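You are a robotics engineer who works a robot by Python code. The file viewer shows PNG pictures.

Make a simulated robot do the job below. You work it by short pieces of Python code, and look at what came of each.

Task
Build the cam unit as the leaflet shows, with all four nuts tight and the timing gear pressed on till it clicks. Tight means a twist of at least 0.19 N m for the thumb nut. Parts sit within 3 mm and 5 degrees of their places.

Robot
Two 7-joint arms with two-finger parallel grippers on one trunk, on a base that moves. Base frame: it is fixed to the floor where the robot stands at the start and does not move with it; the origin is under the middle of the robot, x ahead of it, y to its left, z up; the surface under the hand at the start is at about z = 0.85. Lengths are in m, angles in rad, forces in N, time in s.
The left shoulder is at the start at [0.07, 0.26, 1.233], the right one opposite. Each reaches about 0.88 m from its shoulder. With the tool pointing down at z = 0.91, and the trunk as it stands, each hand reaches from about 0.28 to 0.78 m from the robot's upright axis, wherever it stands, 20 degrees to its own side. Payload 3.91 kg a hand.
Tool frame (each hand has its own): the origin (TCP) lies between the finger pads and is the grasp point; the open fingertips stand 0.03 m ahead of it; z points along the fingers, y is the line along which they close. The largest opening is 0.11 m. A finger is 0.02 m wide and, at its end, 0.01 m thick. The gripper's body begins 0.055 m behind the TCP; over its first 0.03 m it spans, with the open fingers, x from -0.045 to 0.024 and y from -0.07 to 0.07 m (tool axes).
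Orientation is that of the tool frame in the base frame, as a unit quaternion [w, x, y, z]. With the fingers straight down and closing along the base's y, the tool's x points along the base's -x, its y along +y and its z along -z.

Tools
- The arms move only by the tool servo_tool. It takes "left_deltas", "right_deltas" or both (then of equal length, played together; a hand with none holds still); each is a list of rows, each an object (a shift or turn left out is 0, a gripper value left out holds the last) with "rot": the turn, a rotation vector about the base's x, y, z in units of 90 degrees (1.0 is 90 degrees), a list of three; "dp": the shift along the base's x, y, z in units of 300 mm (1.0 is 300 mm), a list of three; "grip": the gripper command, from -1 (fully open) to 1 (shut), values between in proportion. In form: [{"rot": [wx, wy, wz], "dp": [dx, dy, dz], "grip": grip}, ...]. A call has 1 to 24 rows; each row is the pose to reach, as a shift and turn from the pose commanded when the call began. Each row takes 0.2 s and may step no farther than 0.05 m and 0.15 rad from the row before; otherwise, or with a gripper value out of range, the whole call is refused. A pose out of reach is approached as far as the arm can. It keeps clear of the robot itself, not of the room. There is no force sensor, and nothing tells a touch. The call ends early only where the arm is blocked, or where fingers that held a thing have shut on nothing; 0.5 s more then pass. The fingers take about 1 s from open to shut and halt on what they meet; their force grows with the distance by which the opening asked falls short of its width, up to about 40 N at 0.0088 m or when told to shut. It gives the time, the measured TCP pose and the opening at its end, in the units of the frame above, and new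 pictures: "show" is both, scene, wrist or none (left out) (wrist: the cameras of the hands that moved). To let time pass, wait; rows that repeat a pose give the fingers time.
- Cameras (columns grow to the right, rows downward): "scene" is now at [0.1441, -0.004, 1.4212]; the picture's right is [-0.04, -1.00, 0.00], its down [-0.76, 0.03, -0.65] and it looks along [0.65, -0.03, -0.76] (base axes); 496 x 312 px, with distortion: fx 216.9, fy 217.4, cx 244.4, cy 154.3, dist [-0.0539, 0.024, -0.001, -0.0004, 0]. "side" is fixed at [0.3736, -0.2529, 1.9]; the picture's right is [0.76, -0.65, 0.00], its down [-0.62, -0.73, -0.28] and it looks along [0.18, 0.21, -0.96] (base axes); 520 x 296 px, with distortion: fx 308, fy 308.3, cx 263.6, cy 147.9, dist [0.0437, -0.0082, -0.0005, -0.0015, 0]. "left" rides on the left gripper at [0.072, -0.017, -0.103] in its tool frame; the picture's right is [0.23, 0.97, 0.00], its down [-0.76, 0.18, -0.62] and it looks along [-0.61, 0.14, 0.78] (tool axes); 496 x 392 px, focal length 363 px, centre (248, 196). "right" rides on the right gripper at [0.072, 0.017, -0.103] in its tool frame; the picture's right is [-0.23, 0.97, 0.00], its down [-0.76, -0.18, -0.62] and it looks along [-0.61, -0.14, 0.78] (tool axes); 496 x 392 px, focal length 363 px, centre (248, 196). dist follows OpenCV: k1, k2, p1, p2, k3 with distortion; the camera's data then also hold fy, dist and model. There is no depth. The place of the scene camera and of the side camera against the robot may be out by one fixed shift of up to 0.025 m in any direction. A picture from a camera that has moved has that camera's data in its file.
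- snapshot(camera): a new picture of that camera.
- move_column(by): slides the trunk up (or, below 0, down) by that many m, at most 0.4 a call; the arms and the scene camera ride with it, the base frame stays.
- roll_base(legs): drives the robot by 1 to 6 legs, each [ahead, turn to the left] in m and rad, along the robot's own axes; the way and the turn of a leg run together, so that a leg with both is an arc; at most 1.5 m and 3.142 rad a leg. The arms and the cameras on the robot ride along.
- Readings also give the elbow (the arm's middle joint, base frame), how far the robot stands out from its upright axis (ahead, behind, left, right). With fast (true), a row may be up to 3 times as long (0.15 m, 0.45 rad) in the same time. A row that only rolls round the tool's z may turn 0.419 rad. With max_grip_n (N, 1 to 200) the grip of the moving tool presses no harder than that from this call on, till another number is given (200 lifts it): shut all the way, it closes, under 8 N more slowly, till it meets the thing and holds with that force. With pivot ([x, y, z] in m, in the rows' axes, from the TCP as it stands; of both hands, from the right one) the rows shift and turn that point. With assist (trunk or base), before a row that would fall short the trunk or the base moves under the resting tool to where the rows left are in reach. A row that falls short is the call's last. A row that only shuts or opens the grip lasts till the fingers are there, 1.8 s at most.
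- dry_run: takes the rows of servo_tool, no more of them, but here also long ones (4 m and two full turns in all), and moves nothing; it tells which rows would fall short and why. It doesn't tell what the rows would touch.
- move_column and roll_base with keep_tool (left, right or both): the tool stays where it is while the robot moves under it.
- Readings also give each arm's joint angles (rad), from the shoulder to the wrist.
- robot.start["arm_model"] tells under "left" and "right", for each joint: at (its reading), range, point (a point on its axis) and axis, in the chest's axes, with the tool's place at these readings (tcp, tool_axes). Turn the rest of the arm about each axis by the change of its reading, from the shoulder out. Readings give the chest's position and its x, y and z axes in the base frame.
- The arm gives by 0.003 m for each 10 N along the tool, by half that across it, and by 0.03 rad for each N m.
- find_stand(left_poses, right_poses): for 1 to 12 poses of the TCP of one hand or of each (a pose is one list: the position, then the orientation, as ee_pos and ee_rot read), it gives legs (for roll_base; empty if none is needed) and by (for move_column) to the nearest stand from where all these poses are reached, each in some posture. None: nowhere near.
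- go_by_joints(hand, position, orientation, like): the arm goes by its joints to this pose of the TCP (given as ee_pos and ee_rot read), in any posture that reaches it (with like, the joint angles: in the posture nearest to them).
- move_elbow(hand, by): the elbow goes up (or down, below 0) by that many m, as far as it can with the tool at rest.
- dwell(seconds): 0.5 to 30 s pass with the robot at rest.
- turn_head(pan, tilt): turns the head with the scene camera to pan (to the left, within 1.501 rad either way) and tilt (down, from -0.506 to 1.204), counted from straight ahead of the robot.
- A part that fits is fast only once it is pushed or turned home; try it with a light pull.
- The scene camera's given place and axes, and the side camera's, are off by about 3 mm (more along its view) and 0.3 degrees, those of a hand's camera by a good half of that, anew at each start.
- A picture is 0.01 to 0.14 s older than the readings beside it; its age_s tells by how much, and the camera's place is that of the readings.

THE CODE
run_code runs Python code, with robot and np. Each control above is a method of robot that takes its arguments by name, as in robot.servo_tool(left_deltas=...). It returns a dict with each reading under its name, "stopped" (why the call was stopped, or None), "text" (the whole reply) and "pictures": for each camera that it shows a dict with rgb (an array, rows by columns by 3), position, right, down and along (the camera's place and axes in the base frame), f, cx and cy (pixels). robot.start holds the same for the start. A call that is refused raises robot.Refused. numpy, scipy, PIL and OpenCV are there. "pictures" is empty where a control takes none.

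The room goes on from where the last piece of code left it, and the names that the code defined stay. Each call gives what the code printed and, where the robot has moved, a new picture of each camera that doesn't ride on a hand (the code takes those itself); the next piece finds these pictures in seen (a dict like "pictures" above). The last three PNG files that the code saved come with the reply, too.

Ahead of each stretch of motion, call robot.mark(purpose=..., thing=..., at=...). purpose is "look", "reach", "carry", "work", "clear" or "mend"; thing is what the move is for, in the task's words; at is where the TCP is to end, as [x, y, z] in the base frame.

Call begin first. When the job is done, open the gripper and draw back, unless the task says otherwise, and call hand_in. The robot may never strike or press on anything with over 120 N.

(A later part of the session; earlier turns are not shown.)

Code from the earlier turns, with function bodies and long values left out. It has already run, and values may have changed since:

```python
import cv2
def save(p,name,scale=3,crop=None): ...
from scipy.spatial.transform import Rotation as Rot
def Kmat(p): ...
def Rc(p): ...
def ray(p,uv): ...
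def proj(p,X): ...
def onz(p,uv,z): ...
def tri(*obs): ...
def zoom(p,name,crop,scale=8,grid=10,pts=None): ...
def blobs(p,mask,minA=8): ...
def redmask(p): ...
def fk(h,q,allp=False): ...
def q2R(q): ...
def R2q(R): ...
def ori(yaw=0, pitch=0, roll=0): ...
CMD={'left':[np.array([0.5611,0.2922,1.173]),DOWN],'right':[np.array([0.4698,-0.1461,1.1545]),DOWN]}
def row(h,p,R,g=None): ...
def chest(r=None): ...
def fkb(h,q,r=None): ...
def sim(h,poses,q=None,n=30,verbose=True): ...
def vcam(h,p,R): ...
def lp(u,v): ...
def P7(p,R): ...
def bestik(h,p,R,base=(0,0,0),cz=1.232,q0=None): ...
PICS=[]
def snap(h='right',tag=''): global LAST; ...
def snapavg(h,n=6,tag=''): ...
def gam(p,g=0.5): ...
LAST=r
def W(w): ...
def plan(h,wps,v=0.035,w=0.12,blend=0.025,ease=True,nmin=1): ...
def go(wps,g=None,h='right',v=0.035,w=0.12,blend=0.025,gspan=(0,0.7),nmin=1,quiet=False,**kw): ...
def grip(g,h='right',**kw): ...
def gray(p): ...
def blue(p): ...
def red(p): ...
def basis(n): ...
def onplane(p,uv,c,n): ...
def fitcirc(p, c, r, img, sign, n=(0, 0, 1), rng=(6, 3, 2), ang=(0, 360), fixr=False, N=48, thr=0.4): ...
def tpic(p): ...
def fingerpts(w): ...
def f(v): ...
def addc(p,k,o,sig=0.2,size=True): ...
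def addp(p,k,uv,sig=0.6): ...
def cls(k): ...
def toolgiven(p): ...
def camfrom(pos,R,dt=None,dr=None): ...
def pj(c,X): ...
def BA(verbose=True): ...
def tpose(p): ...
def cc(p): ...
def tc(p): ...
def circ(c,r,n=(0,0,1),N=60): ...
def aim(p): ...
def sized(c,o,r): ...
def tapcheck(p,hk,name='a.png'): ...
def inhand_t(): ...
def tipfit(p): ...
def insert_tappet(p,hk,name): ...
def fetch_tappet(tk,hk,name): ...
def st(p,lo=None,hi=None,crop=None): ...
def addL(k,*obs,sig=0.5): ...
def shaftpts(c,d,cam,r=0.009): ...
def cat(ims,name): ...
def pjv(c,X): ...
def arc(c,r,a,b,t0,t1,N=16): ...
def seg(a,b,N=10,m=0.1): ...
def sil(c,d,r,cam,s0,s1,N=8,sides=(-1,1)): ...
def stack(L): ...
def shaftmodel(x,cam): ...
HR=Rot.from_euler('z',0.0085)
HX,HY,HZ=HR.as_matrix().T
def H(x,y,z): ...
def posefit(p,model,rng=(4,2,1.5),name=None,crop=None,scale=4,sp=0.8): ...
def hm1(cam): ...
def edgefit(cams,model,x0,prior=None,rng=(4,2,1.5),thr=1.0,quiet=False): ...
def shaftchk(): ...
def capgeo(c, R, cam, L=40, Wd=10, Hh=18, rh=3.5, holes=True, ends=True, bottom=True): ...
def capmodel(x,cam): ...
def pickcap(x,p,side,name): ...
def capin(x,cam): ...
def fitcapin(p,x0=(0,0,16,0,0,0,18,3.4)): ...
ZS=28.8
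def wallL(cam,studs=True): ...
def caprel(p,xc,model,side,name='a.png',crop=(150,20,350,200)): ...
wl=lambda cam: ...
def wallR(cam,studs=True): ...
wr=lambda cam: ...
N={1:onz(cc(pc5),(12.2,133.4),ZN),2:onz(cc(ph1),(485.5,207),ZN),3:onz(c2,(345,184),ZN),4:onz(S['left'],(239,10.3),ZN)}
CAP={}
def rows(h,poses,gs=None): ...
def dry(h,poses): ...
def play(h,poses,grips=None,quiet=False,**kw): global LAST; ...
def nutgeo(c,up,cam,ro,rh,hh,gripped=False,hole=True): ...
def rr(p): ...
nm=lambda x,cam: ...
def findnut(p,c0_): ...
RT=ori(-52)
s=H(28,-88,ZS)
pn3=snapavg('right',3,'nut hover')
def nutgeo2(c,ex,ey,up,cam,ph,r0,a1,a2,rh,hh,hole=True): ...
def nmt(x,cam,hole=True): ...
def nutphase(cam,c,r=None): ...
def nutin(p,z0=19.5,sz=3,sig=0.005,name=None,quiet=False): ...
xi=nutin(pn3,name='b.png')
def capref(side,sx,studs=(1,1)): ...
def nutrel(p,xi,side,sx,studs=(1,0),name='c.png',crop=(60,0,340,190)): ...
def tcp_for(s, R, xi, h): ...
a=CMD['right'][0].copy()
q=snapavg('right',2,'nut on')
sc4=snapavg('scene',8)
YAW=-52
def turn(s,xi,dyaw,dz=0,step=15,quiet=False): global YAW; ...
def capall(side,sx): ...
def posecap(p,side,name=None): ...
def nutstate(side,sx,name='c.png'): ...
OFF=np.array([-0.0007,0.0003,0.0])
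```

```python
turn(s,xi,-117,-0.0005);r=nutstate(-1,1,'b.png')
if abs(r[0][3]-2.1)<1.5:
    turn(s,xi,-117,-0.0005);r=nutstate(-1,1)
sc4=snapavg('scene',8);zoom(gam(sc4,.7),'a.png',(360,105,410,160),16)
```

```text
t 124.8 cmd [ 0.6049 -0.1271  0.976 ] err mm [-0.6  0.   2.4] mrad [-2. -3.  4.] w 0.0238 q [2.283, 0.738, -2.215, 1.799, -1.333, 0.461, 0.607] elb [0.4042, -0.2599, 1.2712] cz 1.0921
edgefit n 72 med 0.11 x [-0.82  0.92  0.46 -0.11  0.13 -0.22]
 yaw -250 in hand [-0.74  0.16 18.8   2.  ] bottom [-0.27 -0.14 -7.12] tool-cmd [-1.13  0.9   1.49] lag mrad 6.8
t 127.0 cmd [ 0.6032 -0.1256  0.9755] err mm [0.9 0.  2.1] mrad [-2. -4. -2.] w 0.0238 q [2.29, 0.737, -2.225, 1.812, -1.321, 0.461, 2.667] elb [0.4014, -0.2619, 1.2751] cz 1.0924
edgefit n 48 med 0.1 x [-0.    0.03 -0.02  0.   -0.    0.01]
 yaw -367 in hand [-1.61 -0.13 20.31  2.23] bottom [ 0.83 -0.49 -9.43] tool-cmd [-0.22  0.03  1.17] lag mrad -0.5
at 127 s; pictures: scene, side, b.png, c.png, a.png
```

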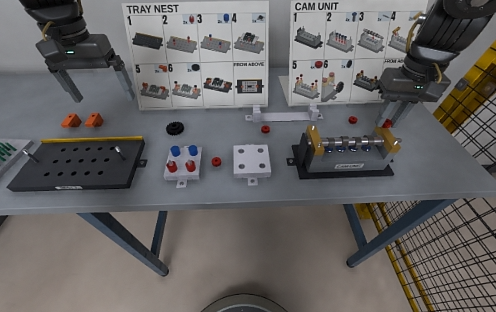

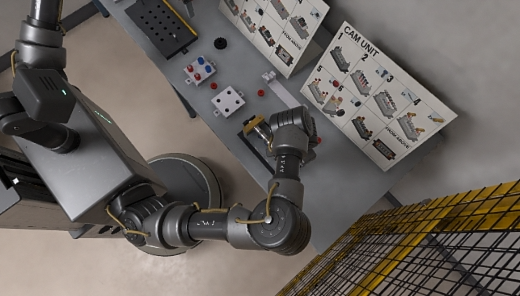

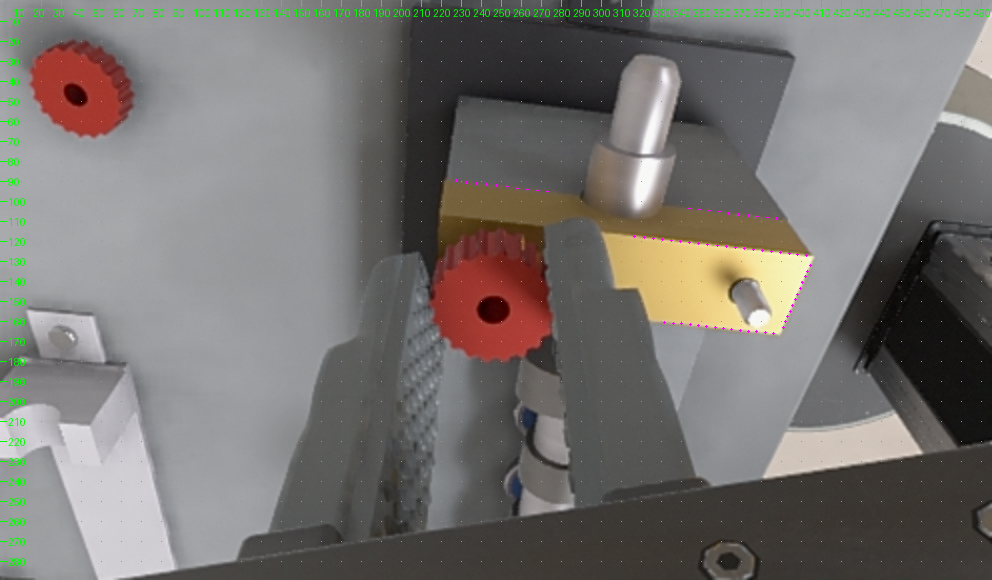

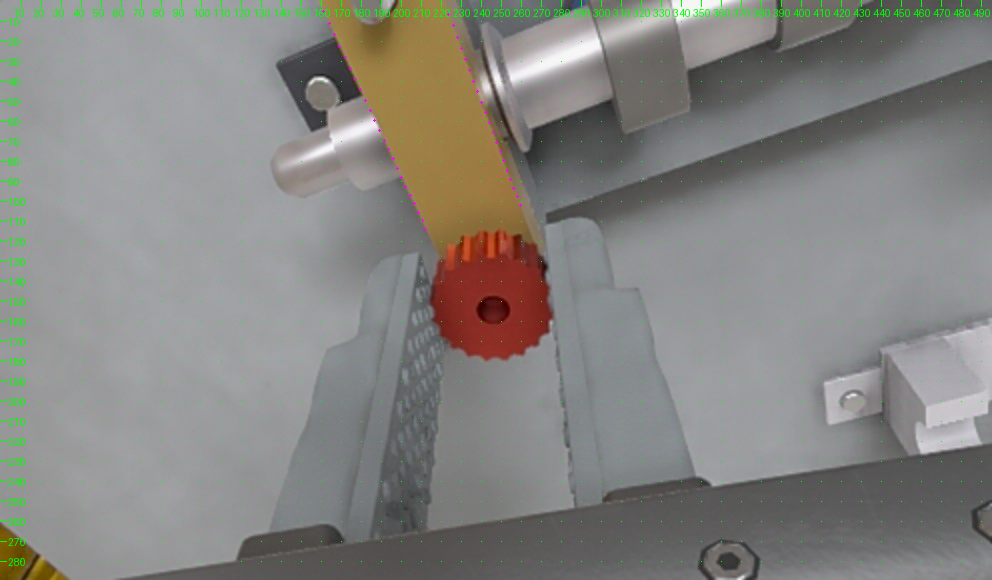

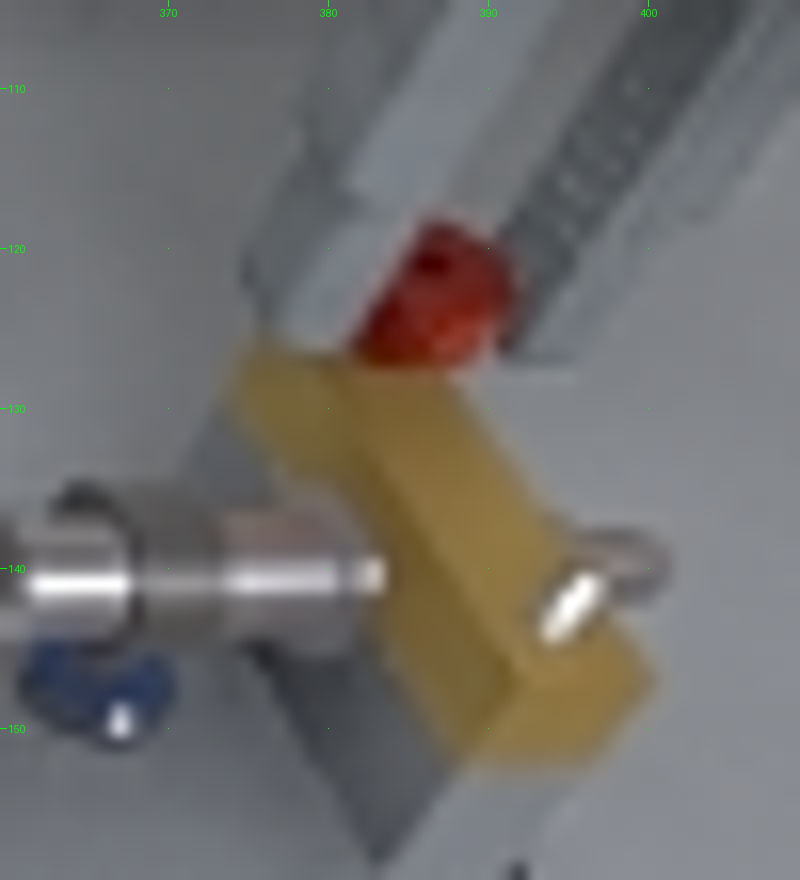

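```python
pnose=PICS[-2];pnose2=PICS[-1]
X0=np.array([0,0,20.])
def rewind(s,yaw0,dz):
    R=ori(YAW);a=CMD['right'][0]+[0,0,dz]
    play('right',[(a,R),(a,R)],[W(0.035),W(0.035)],quiet=True)
    assert LAST['right_width']>0.029,LAST['right_width']
    turn(s,X0,yaw0-YAW,0,step=22,quiet=True)
    grip(1,max_grip_n=200)
rewind(s,-50,0.001)
r0=nutstate(-1,1,'a.png')
turn(s,X0,-171,-0.0012);r=nutstate(-1,1,'b.png')
def dph(a,b): return (a[0][3]-b[0][3]+9)%18-9
if abs(dph(r,r0))<1.5:
    turn(s,X0,-153,-0.0009);r=nutstate(-1,1)
```

```text
t 132.3 cmd [ 0.6045 -0.1258  0.9765] err mm [1.2 0.6 0.9] mrad [-1. -2. -1.] w 0.0235 q [2.353, 0.695, -2.36, 1.819, -1.204, 0.497, -2.845] elb [0.3985, -0.2528, 1.2915] cz 1.0938
edgefit n 88 med 0.11 x [-0.61 -0.21 -0.48  0.   -0.13 -0.3 ]
 yaw -50 in hand [-0.39 -0.12 18.97 -4.78] bottom [ 0.06 -0.48 -8.55] tool-cmd [-0.82  0.19 -0.27] lag mrad 2.9
t 135.3 cmd [ 0.6045 -0.1258  0.9753] err mm [1.1 0.8 1.6] mrad [ 1.  2. -2.] w 0.0235 q [2.278, 0.737, -2.215, 1.799, -1.332, 0.463, 0.11] elb [0.4061, -0.2622, 1.2712] cz 1.0928
edgefit n 50 med 0.09 x [-0.39  0.17  0.16 -0.07  0.08 -0.23]
 yaw -221 in hand [ 0.72  0.14 16.92 -4.7 ] bottom [ 0.71 -0.59 -6.75] tool-cmd [-0.4   0.33  0.67] lag mrad -1.5
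t 138.1 cmd [ 0.6045 -0.1258  0.9744] err mm [-0.2 -0.3  0.8] mrad [-2.  0. -2.] w 0.0235 q [2.278, 0.738, -2.215, 1.803, -1.328, 0.459, 2.782] elb [0.4055, -0.2612, 1.2708] cz 1.0927
edgefit n 58 med 0.1 x [ 0.   -0.13 -0.04 -0.07 -0.01 -0.06]
 yaw -374 in hand [-0.22 -0.08 18.64 -4.73] bottom [ 0.19 -0.44 -9.85] tool-cmd [-0.74 -0.    0.18] lag mrad 0.3
at 138 s; pictures: scene, side, a.png, b.png, c.png
```

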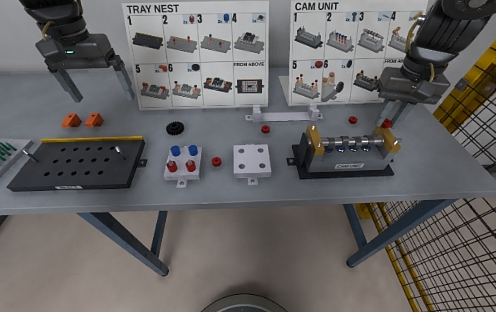

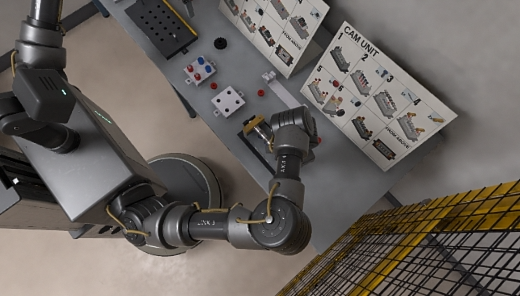

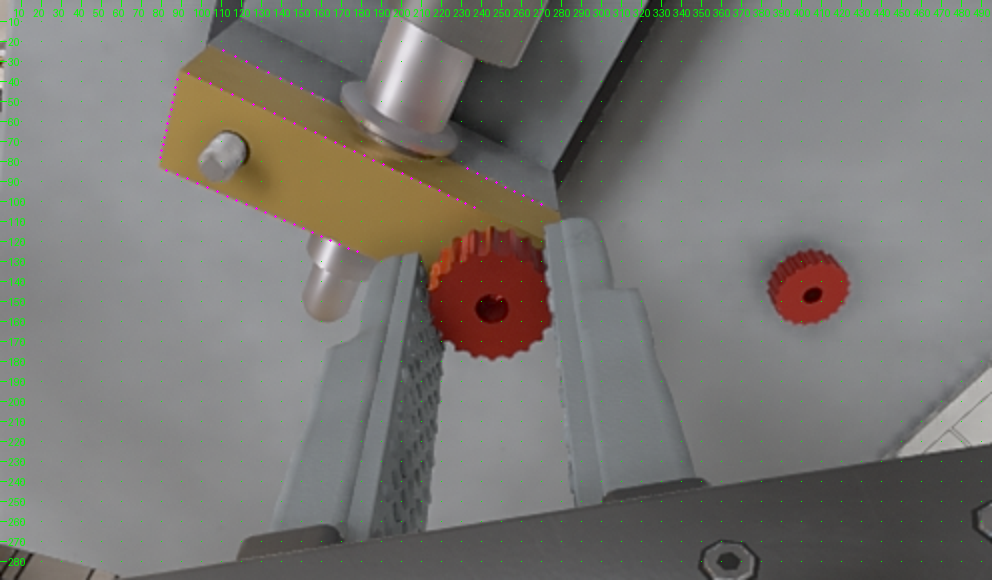

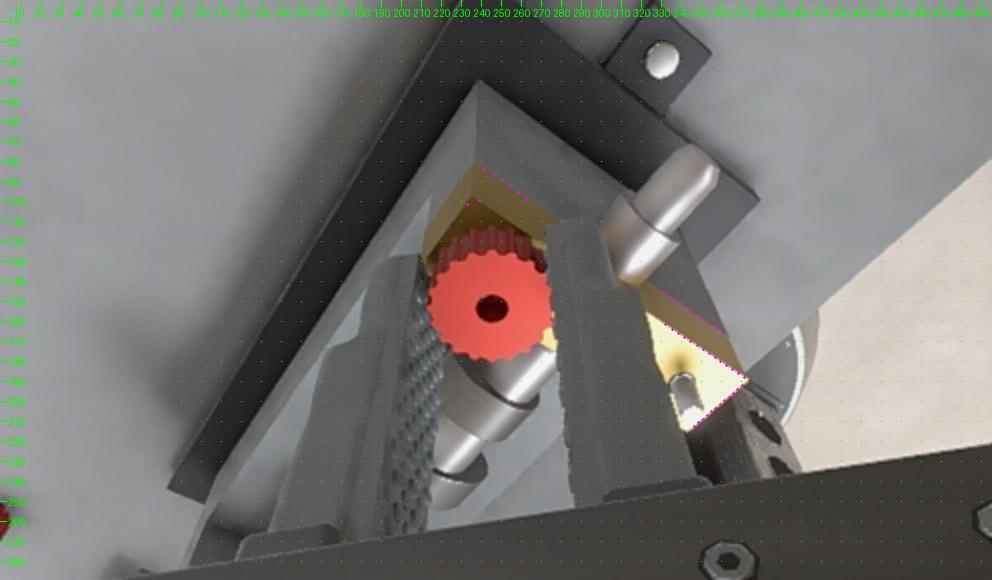

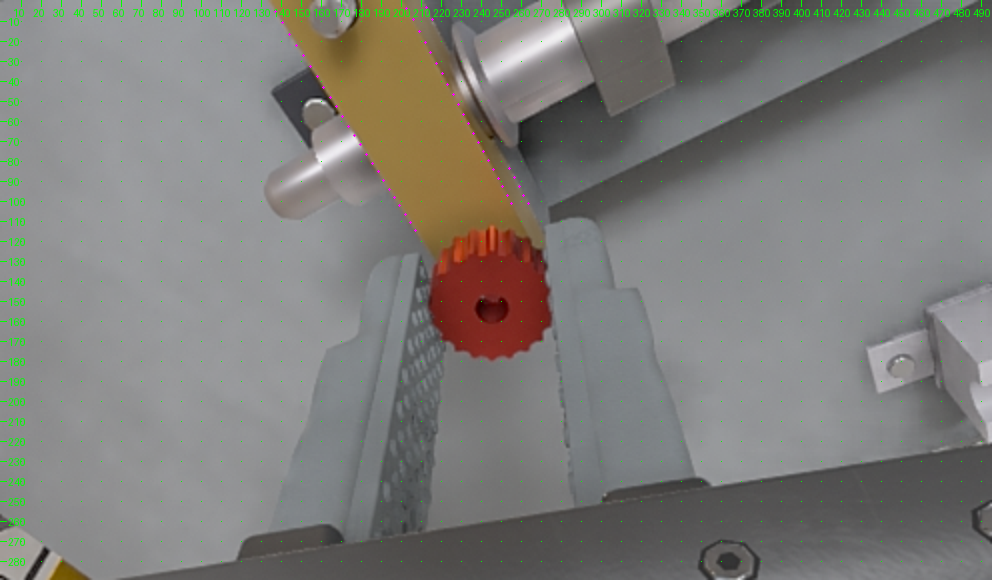

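```python
pnose3=PICS[-2]
rewind(s,-50,0.0003)
r0=nutstate(-1,1,'a.png')
for k in range(5):
    turn(s,X0,-63,-0.0003);r=nutstate(-1,1)
    if abs(dph(r,r0))>1.2 or r[2]>14: break
```

```text
t 143.6 cmd [ 0.6045 -0.1258  0.9747] err mm [-0.7  0.4 -0.8] mrad [ 1. -3.  2.] w 0.0232 q [2.351, 0.696, -2.36, 1.824, -1.203, 0.492, -2.843] elb [0.4004, -0.2524, 1.2907] cz 1.0931
edgefit n 86 med 0.09 x [-0.55  0.02 -0.25  0.02  0.05  0.09]
 yaw -50 in hand [-0.7 -0.1 18.2 -4.3] bottom [ 0.1  -0.76 -9.76] tool-cmd [-1.16  0.17 -0.46] lag mrad 3.7
t 145.2 cmd [ 0.6045 -0.1258  0.9744] err mm [-0.5  0.5 -0.6] mrad [-1.  2. -3.] w 0.0232 q [2.281, 0.735, -2.227, 1.806, -1.319, 0.459, -1.766] elb [0.404, -0.2612, 1.2724] cz 1.0931
edgefit n 47 med 0.11 x [-0.33 -0.22  0.33 -0.02  0.11  0.25]
 yaw -113 in hand [-0.42 -0.06 17.78 -3.76] bottom [-0.41 -0.57 -9.21] tool-cmd [-0.91  0.11 -0.03] lag mrad -5.1
t 146.8 cmd [ 0.6045 -0.1258  0.9741] err mm [-0.5  0.4 -0.5] mrad [-0.  2. -2.] w 0.0232 q [2.274, 0.74, -2.208, 1.803, -1.335, 0.457, -0.674] elb [0.4053, -0.262, 1.2681] cz 1.0923
numpy/_core/fromnumeric.py:3860: RuntimeWarning: Mean of empty slice.
  return _methods._mean(a, axis=axis, dtype=dtype,
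numpy/_core/_methods.py:144: RuntimeWarning: invalid value encountered in scalar divide
  ret = ret.dtype.type(ret / rcount)
edgefit n 6 med nan x [0. 0. 0. 0. 0. 0.]
 yaw -176 in hand [-0.17  0.01 17.41 -3.61] bottom [-0.28 -0.31 -9.06] tool-cmd [-0.8   0.    0.05] lag mrad 0.9
t 148.4 cmd [ 0.6045 -0.1258  0.9738] err mm [-0.5  0.3 -0.4] mrad [ 1.  2. -3.] w 0.0233 q [2.295, 0.73, -2.251, 1.806, -1.297, 0.469, 0.433] elb [0.4026, -0.2623, 1.276] cz 1.0925
edgefit n 66 med 0.18 x [-0.31  0.65  0.01 -0.11  0.11 -0.29]
 yaw -239 in hand [ 0.38  0.13 16.26 -3.38] bottom [-0.13 -0.2  -8.64] tool-cmd [-0.91  0.49 -0.37] lag mrad -0.1
t 150.0 cmd [ 0.6045 -0.1258  0.9735] err mm [-0.6  0.4 -0.3] mrad [ 1. -2. -2.] w 0.0233 q [2.281, 0.735, -2.227, 1.806, -1.316, 0.457, 1.532] elb [0.406, -0.2613, 1.2728] cz 1.094
edgefit n 68 med 0.12 x [-0.35  0.51 -0.34 -0.07  0.04 -0.22]
 yaw -302 in hand [-0.41 -0.07 17.84 -2.72] bottom [  0.22   0.46 -10.42] tool-cmd [-0.82  0.47 -0.28] lag mrad 1.0
at 150 s; pictures: scene, side, a.png, c.png
```

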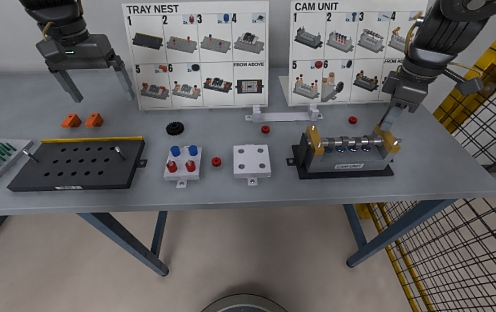

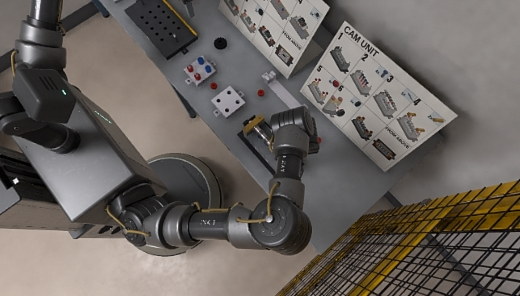

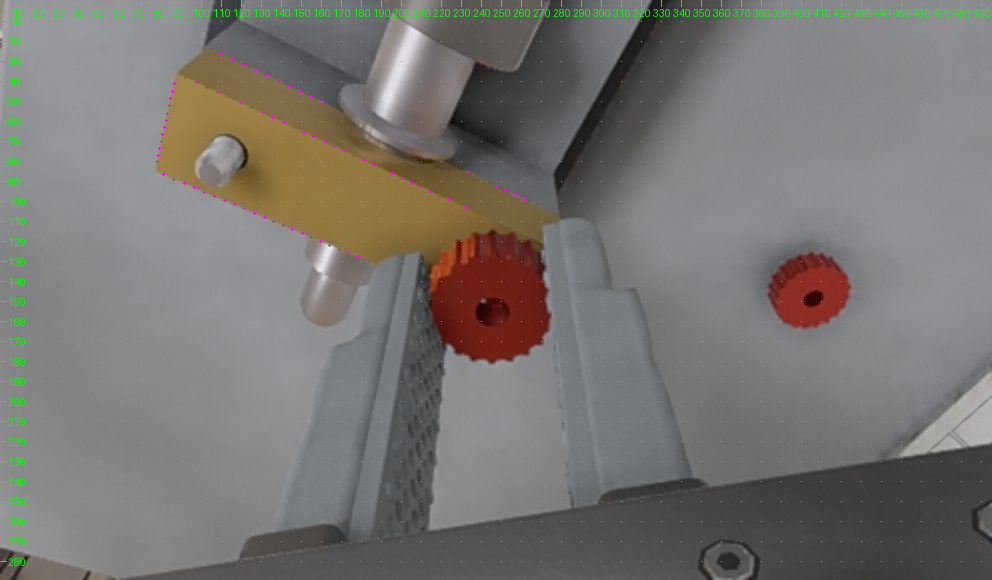

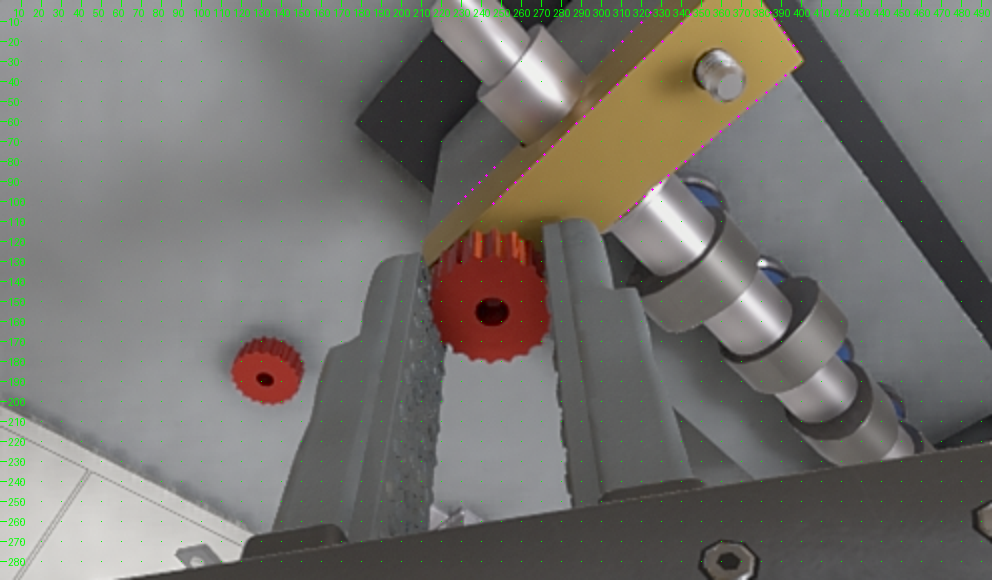

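```python
r0=r
turn(s,X0,-78,-0.0003);r=nutstate(-1,1)
```

```text
t 151.8 cmd [ 0.6045 -0.1258  0.9732] err mm [0.7 0.5 1.3] mrad [-0. -0. -1.] w 0.0233 q [2.253, 0.747, -2.18, 1.799, -1.354, 0.445, 2.88] elb [0.4084, -0.265, 1.2675] cz 1.0942
edgefit n 60 med 0.1 x [ 0.   -0.41 -0.44  0.03 -0.02  0.03]
 yaw -380 in hand [-0.52 -0.15 18.01 -2.63] bottom [  0.7   -0.52 -10.44] tool-cmd [-0.44  0.12  0.16] lag mrad 3.2
at 152 s; pictures: scene, side, c.png
```

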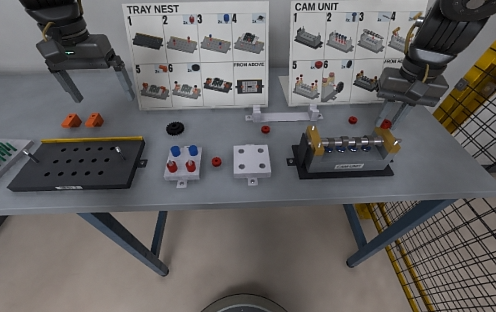

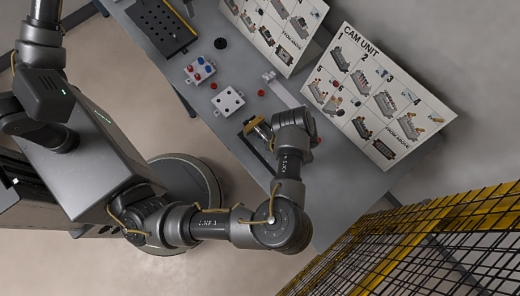

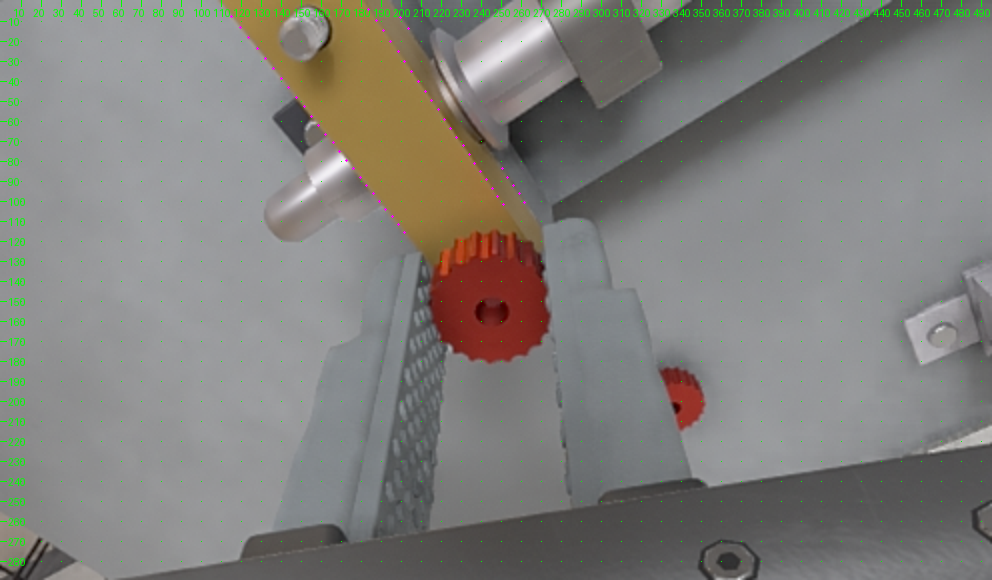

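```python
rewind(s,-50,0.0005)
r0=nutstate(-1,1,'a.png')
for k in range(5):
    turn(s,X0,-63,-0.0002);r=nutstate(-1,1)
    if abs(dph(r,r0))>1.5 or r[2]>14: break
    r0=r
```

```text
t 157.1 cmd [ 0.6045 -0.1258  0.9737] err mm [0.5 0.5 0.3] mrad [ 0. -4. -1.] w 0.0232 q [2.363, 0.688, -2.391, 1.829, -1.171, 0.497, -2.831] elb [0.3993, -0.2513, 1.2976] cz 1.0941
edgefit n 86 med 0.1 x [-0.7   0.19 -0.83  0.11 -0.07 -0.12]
 yaw -50 in hand [-0.7  -0.09 17.54  3.  ] bottom [  0.15  -0.49 -10.38] tool-cmd [-1.04  0.38 -0.75] lag mrad 0.1
t 158.8 cmd [ 0.6045 -0.1258  0.9735] err mm [ 1.1 -0.9 -0.6] mrad [-3. -2.  3.] w 0.0224 q [2.295, 0.728, -2.257, 1.813, -1.29, 0.461, -1.763] elb [0.4017, -0.2583, 1.2745] cz 1.0941
edgefit n 47 med 0.1 x [-0.2   0.63  0.05  0.07  0.08  0.18]
 yaw -113 in hand [-0.39 -0.05 17.18 -2.89] bottom [ 0.18 -0.16 -9.5 ] tool-cmd [-0.41  0.58 -0.02] lag mrad 3.6
at 159 s; pictures: scene, side, a.png, c.png
```

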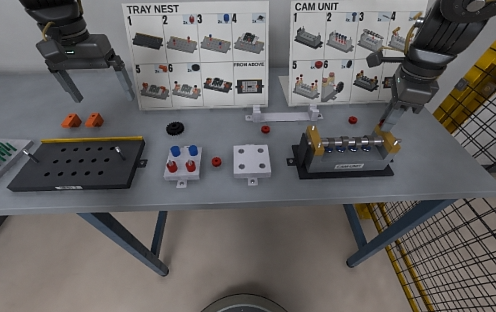

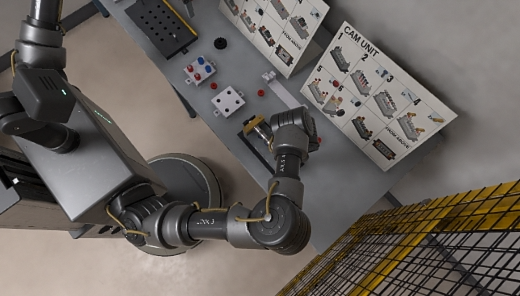

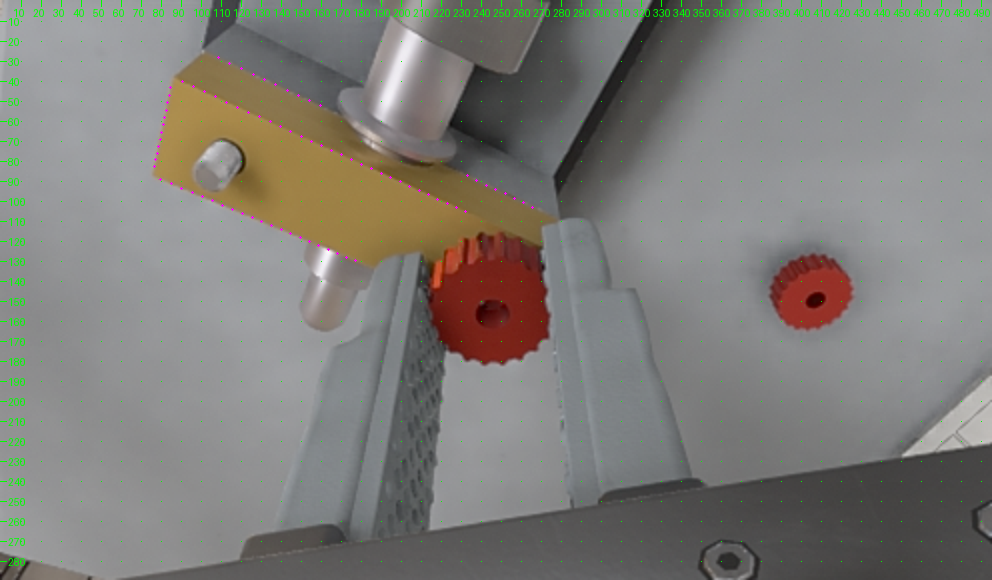

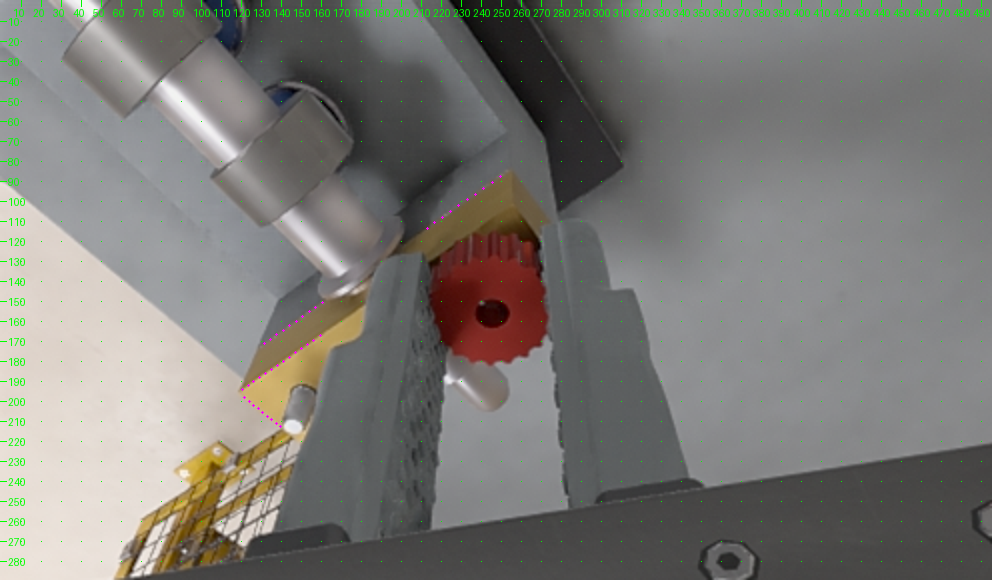

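```python
r0=r
turn(s,X0,-12,0,step=6);r=nutstate(-1,1);print(dph(r,r0))
```

```text
t 159.7 cmd [ 0.6045 -0.1258  0.9735] err mm [ 1.1 -0.9 -0.6] mrad [-5. -3.  2.] w 0.0224 q [2.299, 0.726, -2.258, 1.812, -1.292, 0.463, -1.555] elb [0.4018, -0.2582, 1.2734] cz 1.0914
edgefit n 14 med 0.35 x [-0.    0.66 -0.14  0.05  0.02  0.08]
 yaw -125 in hand [-0.27  0.01 16.91 -2.88] bottom [ 0.63 -0.17 -9.7 ] tool-cmd [-0.02  0.48 -0.49] lag mrad 4.7
0.014653499693382699
at 160 s; pictures: scene, side, c.png
```

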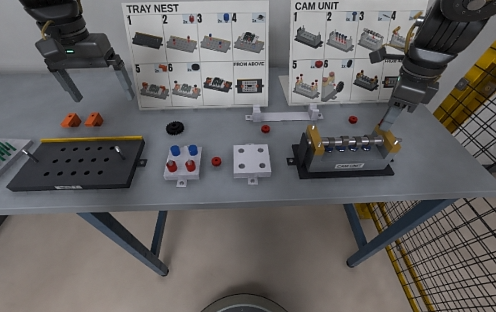

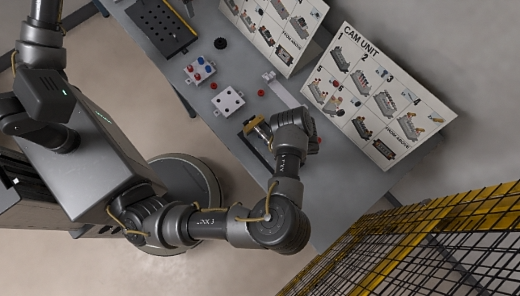

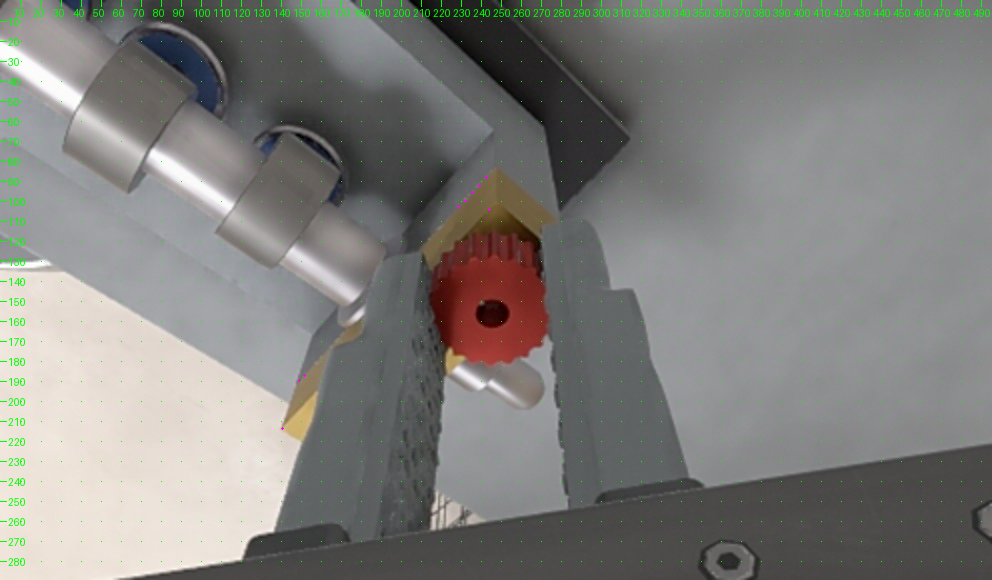

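```python
r0=r
for k in range(5):
    turn(s,X0,-45,-0.00015);r=nutstate(-1,1)
    if abs(dph(r,r0))>1.5 or r[2]>14: break
    r0=r
```

```text
t 160.9 cmd [ 0.6045 -0.1258  0.9734] err mm [ 1.1 -1.  -0.7] mrad [ 0. -4. -4.] w 0.0224 q [2.278, 0.742, -2.218, 1.812, -1.323, 0.45, -0.77] elb [0.405, -0.2619, 1.2701] cz 1.0933
edgefit n 6 med nan x [0. 0. 0. 0. 0. 0.]
 yaw -170 in hand [-0.15  0.09 16.76 -3.21] bottom [ 0.49 -0.46 -9.39] tool-cmd [-0.18 -0.04 -0.18] lag mrad -3.6
t 162.1 cmd [ 0.6045 -0.1258  0.9732] err mm [ 1.2 -1.  -0.6] mrad [-4. -1. -3.] w 0.0224 q [2.274, 0.738, -2.215, 1.806, -1.328, 0.452, 0.012] elb [0.4027, -0.2618, 1.2696] cz 1.0906
edgefit n 36 med 0.16 x [ 0.02  0.18  0.24 -0.08  0.09 -0.25]
 yaw -215 in hand [ 0.51  0.12 15.56 -3.27] bottom [ 1.2  -0.62 -8.19] tool-cmd [ 0.1   0.12 -0.03] lag mrad -0.5
t 163.2 cmd [ 0.6045 -0.1258  0.9731] err mm [ 1.2 -1.  -0.6] mrad [-2.  1. -0.] w 0.0224 q [2.272, 0.738, -2.215, 1.805, -1.326, 0.454, 0.798] elb [0.4027, -0.2618, 1.2696] cz 1.0934
edgefit n 75 med 0.11 x [-0.3   0.93 -0.69 -0.05 -0.02 -0.06]
 yaw -260 in hand [ 0.05  0.12 16.28 -3.25] bottom [ -0.27   0.01 -10.09] tool-cmd [-0.84  0.49 -1.06] lag mrad -1.0
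t 164.5 cmd [ 0.6045 -0.1258  0.9729] err mm [ 1.1 -1.1 -0.5] mrad [-3.  1.  0.] w 0.0224 q [2.272, 0.738, -2.217, 1.806, -1.325, 0.454, 1.58] elb [0.4027, -0.2618, 1.2696] cz 1.0937
edgefit n 66 med 0.1 x [ 0.11  1.01 -0.75 -0.03 -0.02 -0.16]
 yaw -305 in hand [-0.46 -0.05 17.29 -3.02] bottom [  0.23   0.4  -11.25] tool-cmd [-0.73  0.4  -1.06] lag mrad 2.4
t 165.6 cmd [ 0.6045 -0.1258  0.9728] err mm [ 1.1 -0.1 -1.3] mrad [-4. -0. -2.] w 0.0224 q [2.269, 0.738, -2.213, 1.805, -1.328, 0.452, 2.368] elb [0.4056, -0.2634, 1.2655] cz 1.0938
edgefit n 44 med 0.19 x [-0.    0.2  -1.    0.01 -0.03 -0.02]
 yaw -350 in hand [-0.47 -0.08 17.32 -3.07] bottom [  0.62  -0.12 -11.69] tool-cmd [-0.48  0.27 -1.32] lag mrad -0.7
at 166 s; pictures: scene, side, c.png
```

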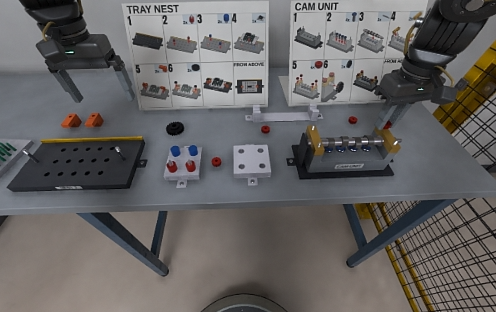

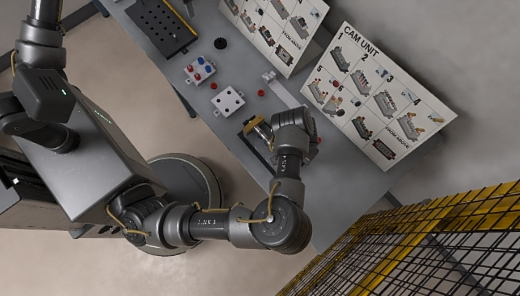

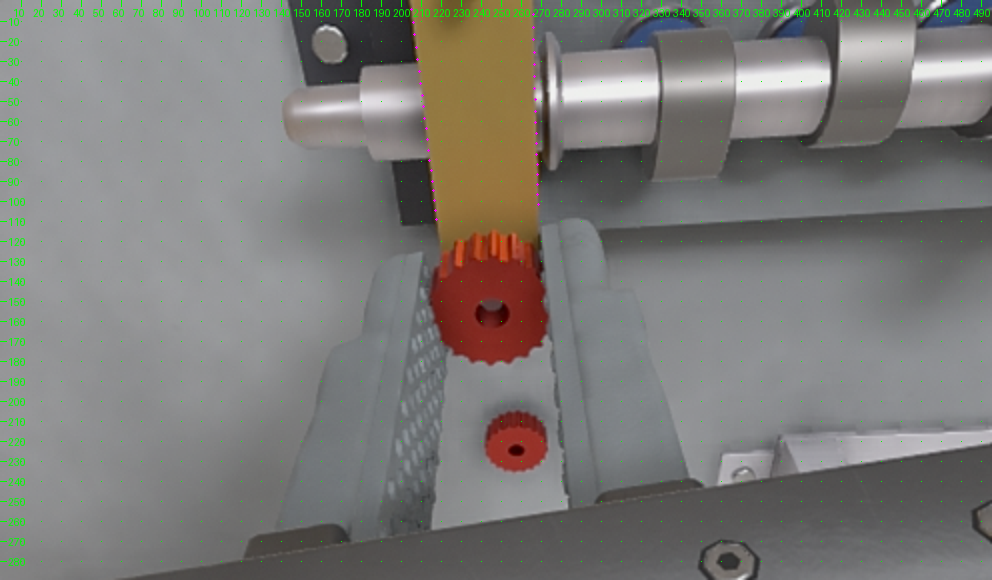

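```python
L=[p for p in PICS if p['tag']=='nut turn']
cat([zoom(gam(p,.5),None,(232,140,260,168),11) for p in (L[3],L[6],L[12],L[-2],L[-1])],'a.png')
sc4=snapavg('scene',8);zoom(gam(sc4,.7),'b.png',(360,105,410,160),16)
print(len(L))
```

```text
21
at 166 s; pictures: a.png, b.png
```

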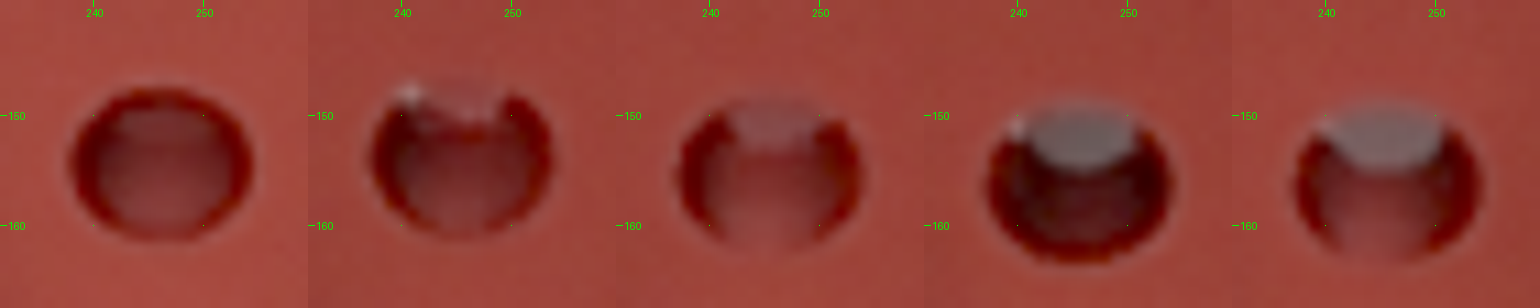

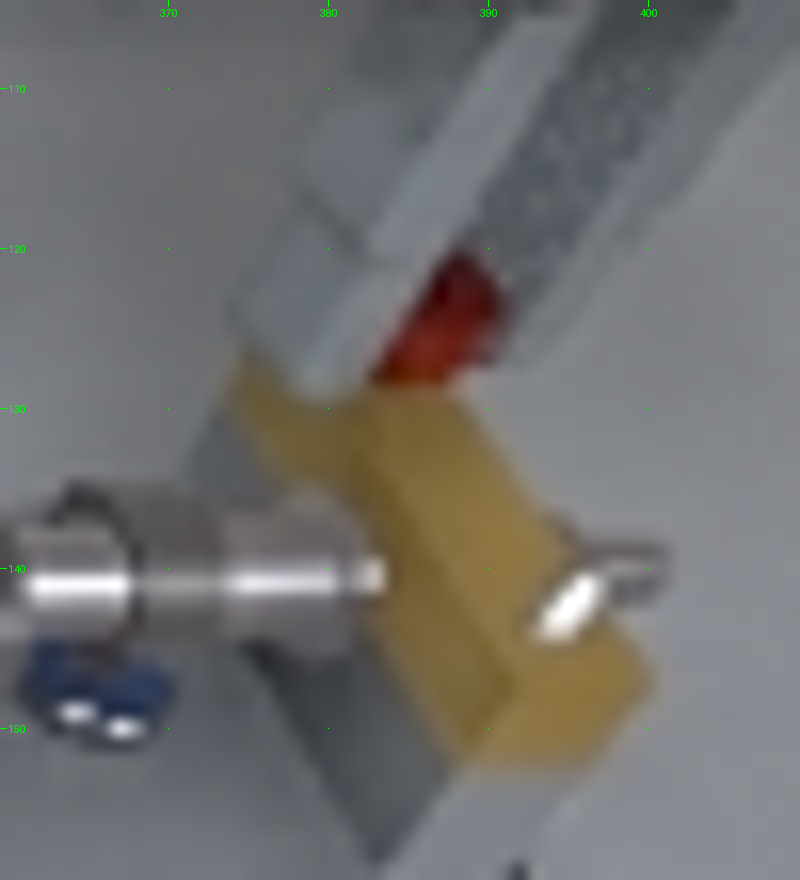

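```python
import warnings;warnings.filterwarnings('ignore')
r0=r
turn(s,X0,-30,-0.0001);r=nutstate(-1,1)
if abs(dph(r,r0))<1.5 and r[2]<14:
    rewind(s,-50,0.0005)
    r0=nutstate(-1,1,'a.png')
    for k in range(5):
        turn(s,X0,-63,-0.0002);r=nutstate(-1,1)
        if abs(dph(r,r0))>1.5 or r[2]>14: break
        r0=r
```

```text
t 166.6 cmd [ 0.6045 -0.1258  0.9727] err mm [ 1.2 -0.1 -1.3] mrad [-1.  6. -1.] w 0.0224 q [2.253, 0.744, -2.18, 1.794, -1.358, 0.449, 2.878] elb [0.4079, -0.2623, 1.262] cz 1.0922
edgefit n 60 med 0.1 x [-0.    0.09 -0.23 -0.01  0.01  0.06]
 yaw -380 in hand [-0.57 -0.06 17.4  -3.3 ] bottom [  0.67  -0.51 -11.39] tool-cmd [-0.37  0.08 -0.84] lag mrad 2.8
t 171.7 cmd [ 0.6045 -0.1258  0.9732] err mm [ 0.5 -0.3 -1.4] mrad [-4. -3.  4.] w 0.0235 q [2.356, 0.693, -2.377, 1.827, -1.185, 0.492, -2.84] elb [0.4019, -0.2521, 1.2924] cz 1.0931
edgefit n 84 med 0.1 x [-0.43 -0.22 -0.16 -0.02 -0.11 -0.25]
 yaw -50 in hand [-0.25 -0.07 17.76  2.86] bottom [  0.06  -0.48 -11.23] tool-cmd [-0.83  0.03 -0.83] lag mrad 5.5
t 173.3 cmd [ 0.6045 -0.1258  0.973 ] err mm [ 0.4 -0.2 -1.3] mrad [-2. -4. -4.] w 0.0235 q [2.302, 0.724, -2.267, 1.813, -1.283, 0.466, -1.756] elb [0.403, -0.2577, 1.2764] cz 1.0916
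edgefit n 47 med 0.12 x [-0.39 -0.04  0.42  0.04  0.12  0.25]
 yaw -113 in hand [-0.05 -0.02 17.37  2.86] bottom [  0.01  -0.27 -10.49] tool-cmd [-0.76  0.15 -0.27] lag mrad -2.6
t 174.9 cmd [ 0.6045 -0.1258  0.9728] err mm [1.2 0.8 0.3] mrad [-2.  2. -2.] w 0.0235 q [2.285, 0.731, -2.241, 1.806, -1.306, 0.461, -0.665] elb [0.4044, -0.2603, 1.2735] cz 1.0921
edgefit n 6 med nan x [0. 0. 0. 0. 0. 0.]
 yaw -176 in hand [ 0.18  0.05 17.02  2.92] bottom [  0.62  -0.08 -10.12] tool-cmd [-0.19  0.36 -0.06] lag mrad 0.5
t 176.5 cmd [ 0.6045 -0.1258  0.9726] err mm [1.6 0.4 0.3] mrad [ 2. -1.  8.] w 0.0223 q [2.267, 0.742, -2.211, 1.801, -1.326, 0.454, 0.415] elb [0.4072, -0.2659, 1.27] cz 1.0926
edgefit n 65 med 0.2 x [-0.01  0.01 -0.65 -0.17  0.02 -0.16]
 yaw -239 in hand [-0.01  0.12 16.06  4.03] bottom [  0.15  -0.3  -10.12] tool-cmd [-0.34 -0.04 -0.81] lag mrad 10.1
t 178.1 cmd [ 0.6045 -0.1258  0.9724] err mm [1.5 1.  0.4] mrad [-1.  2.  7.] w 0.0223 q [2.264, 0.744, -2.199, 1.805, -1.339, 0.449, 1.517] elb [0.4097, -0.2673, 1.2666] cz 1.0919
edgefit n 70 med 0.11 x [-0.36  0.12 -0.75 -0.1  -0.04 -0.01]
 yaw -302 in hand [-0.24 -0.09 17.58 -5.04] bottom [  0.29   0.41 -11.74] tool-cmd [-0.63  0.59 -0.72] lag mrad 10.5
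at 178 s; pictures: scene, side, a.png, c.png
```

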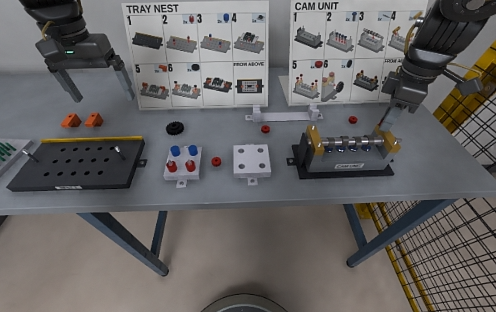

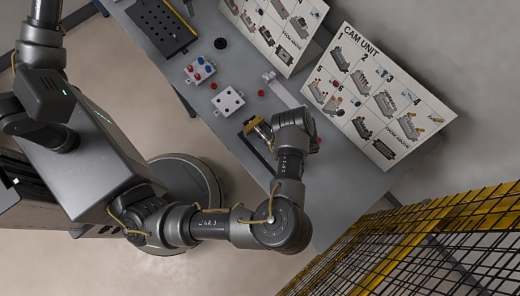

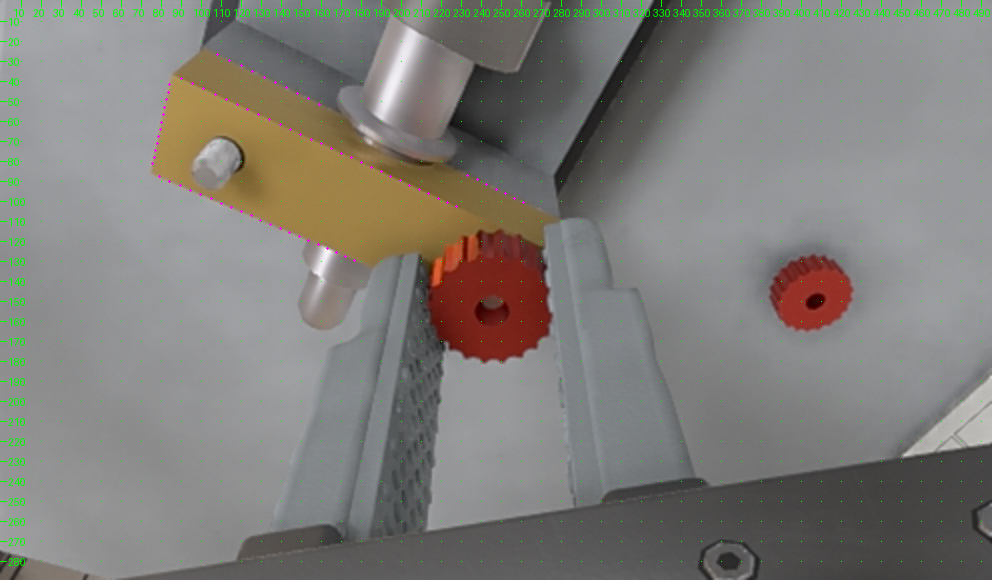

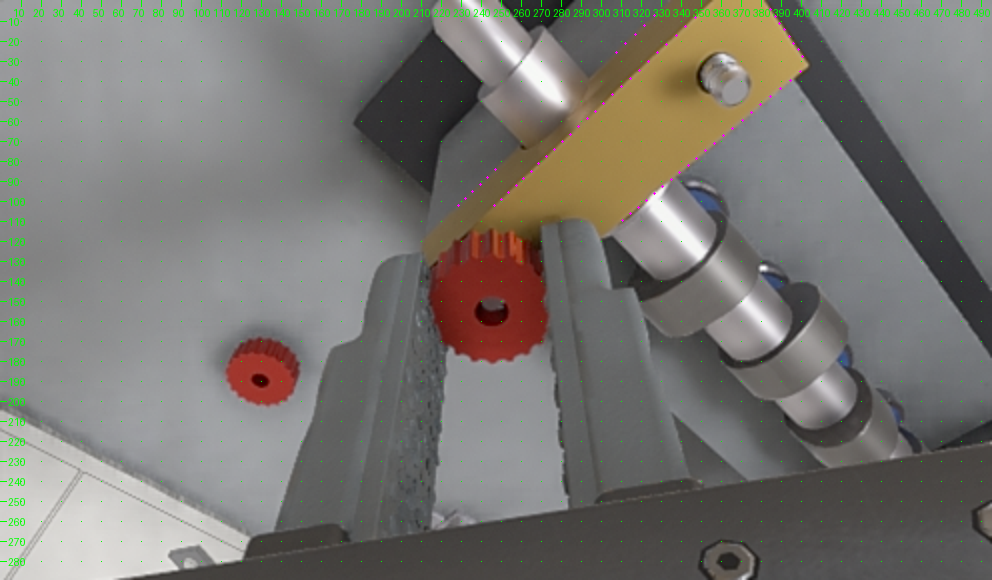

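```python
r0=r
robot.mark(purpose='clear',thing='first thumb nut',at=(CMD['right'][0]+[0,0,0.04]).tolist())
grip(W(0.04));r=nutstate(-1,1);print(dph(r,r0))
q=L[0];N[2]=tri((cc(pn3),(394,120)),(cc(pnose),(37.5,47)),(cc(L[-1]),(258,224.6)));print(N[2]);N[2]=N[2][0]
a=CMD['right'][0];RN=ori(-62)
wps=[(a+[0,0,0.03],ori(YAW)),([0.66,-0.125,1.005],ori(-182)),(N[2]+[-0.005,0,0.12],RN),(aim(N[2]+[0,0,0.05]),RN)]
print(dry('right',wps+[(N[2]+[0,0,0.019],RN)]));sim('right',wps)
```

```text
t 178.9 cmd [ 0.6045 -0.1258  0.9724] err mm [1.7 1.  0.2] mrad [ 0. -0. -0.] w 0.0403 q [2.262, 0.744, -2.197, 1.803, -1.339, 0.449, 1.524] elb [0.4097, -0.2673, 1.2666] cz 1.0919
edgefit n 69 med 0.2 x [-0.29  0.41 -0.7  -0.12 -0.   -0.12]
 yaw -302 in hand [ 0.07  0.13 17.08 -5.58] bottom [  0.15   0.19 -11.19] tool-cmd [-0.43  0.5  -0.66] lag mrad 2.4
-0.5382165921782942
(array([ 0.7251, -0.1243,  0.8643]), [0.19, 0.28, 0.45])
every row is in reach
[ 0.6045 -0.1258  1.0024] q [ 2.32  0.72 -2.19  1.77 -1.39  0.51  1.49] elbow [ 0.4   -0.258  1.282] wrist [ 0.604 -0.126  1.192] err 0.0
[ 0.66  -0.125  1.005] q [ 2.35  0.53 -2.48  1.54 -1.14  0.67 -0.67] elbow [ 0.423 -0.2    1.312] wrist [ 0.66  -0.125  1.195] err 0.0
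[ 0.7201 -0.1243  0.9843] q [ 2.22  0.39 -2.57  1.25 -1.07  0.78 -2.86] elbow [ 0.466 -0.153  1.288] wrist [ 0.72  -0.121  1.176] err 0.0091
[ 0.7258 -0.1247  0.9148] q [ 2.1   0.42 -2.54  1.27 -1.    0.66 -2.81] elbow [ 0.484 -0.165  1.247] wrist [ 0.726 -0.125  1.105] err 0.0
at 179 s; pictures: scene, side, c.png
```

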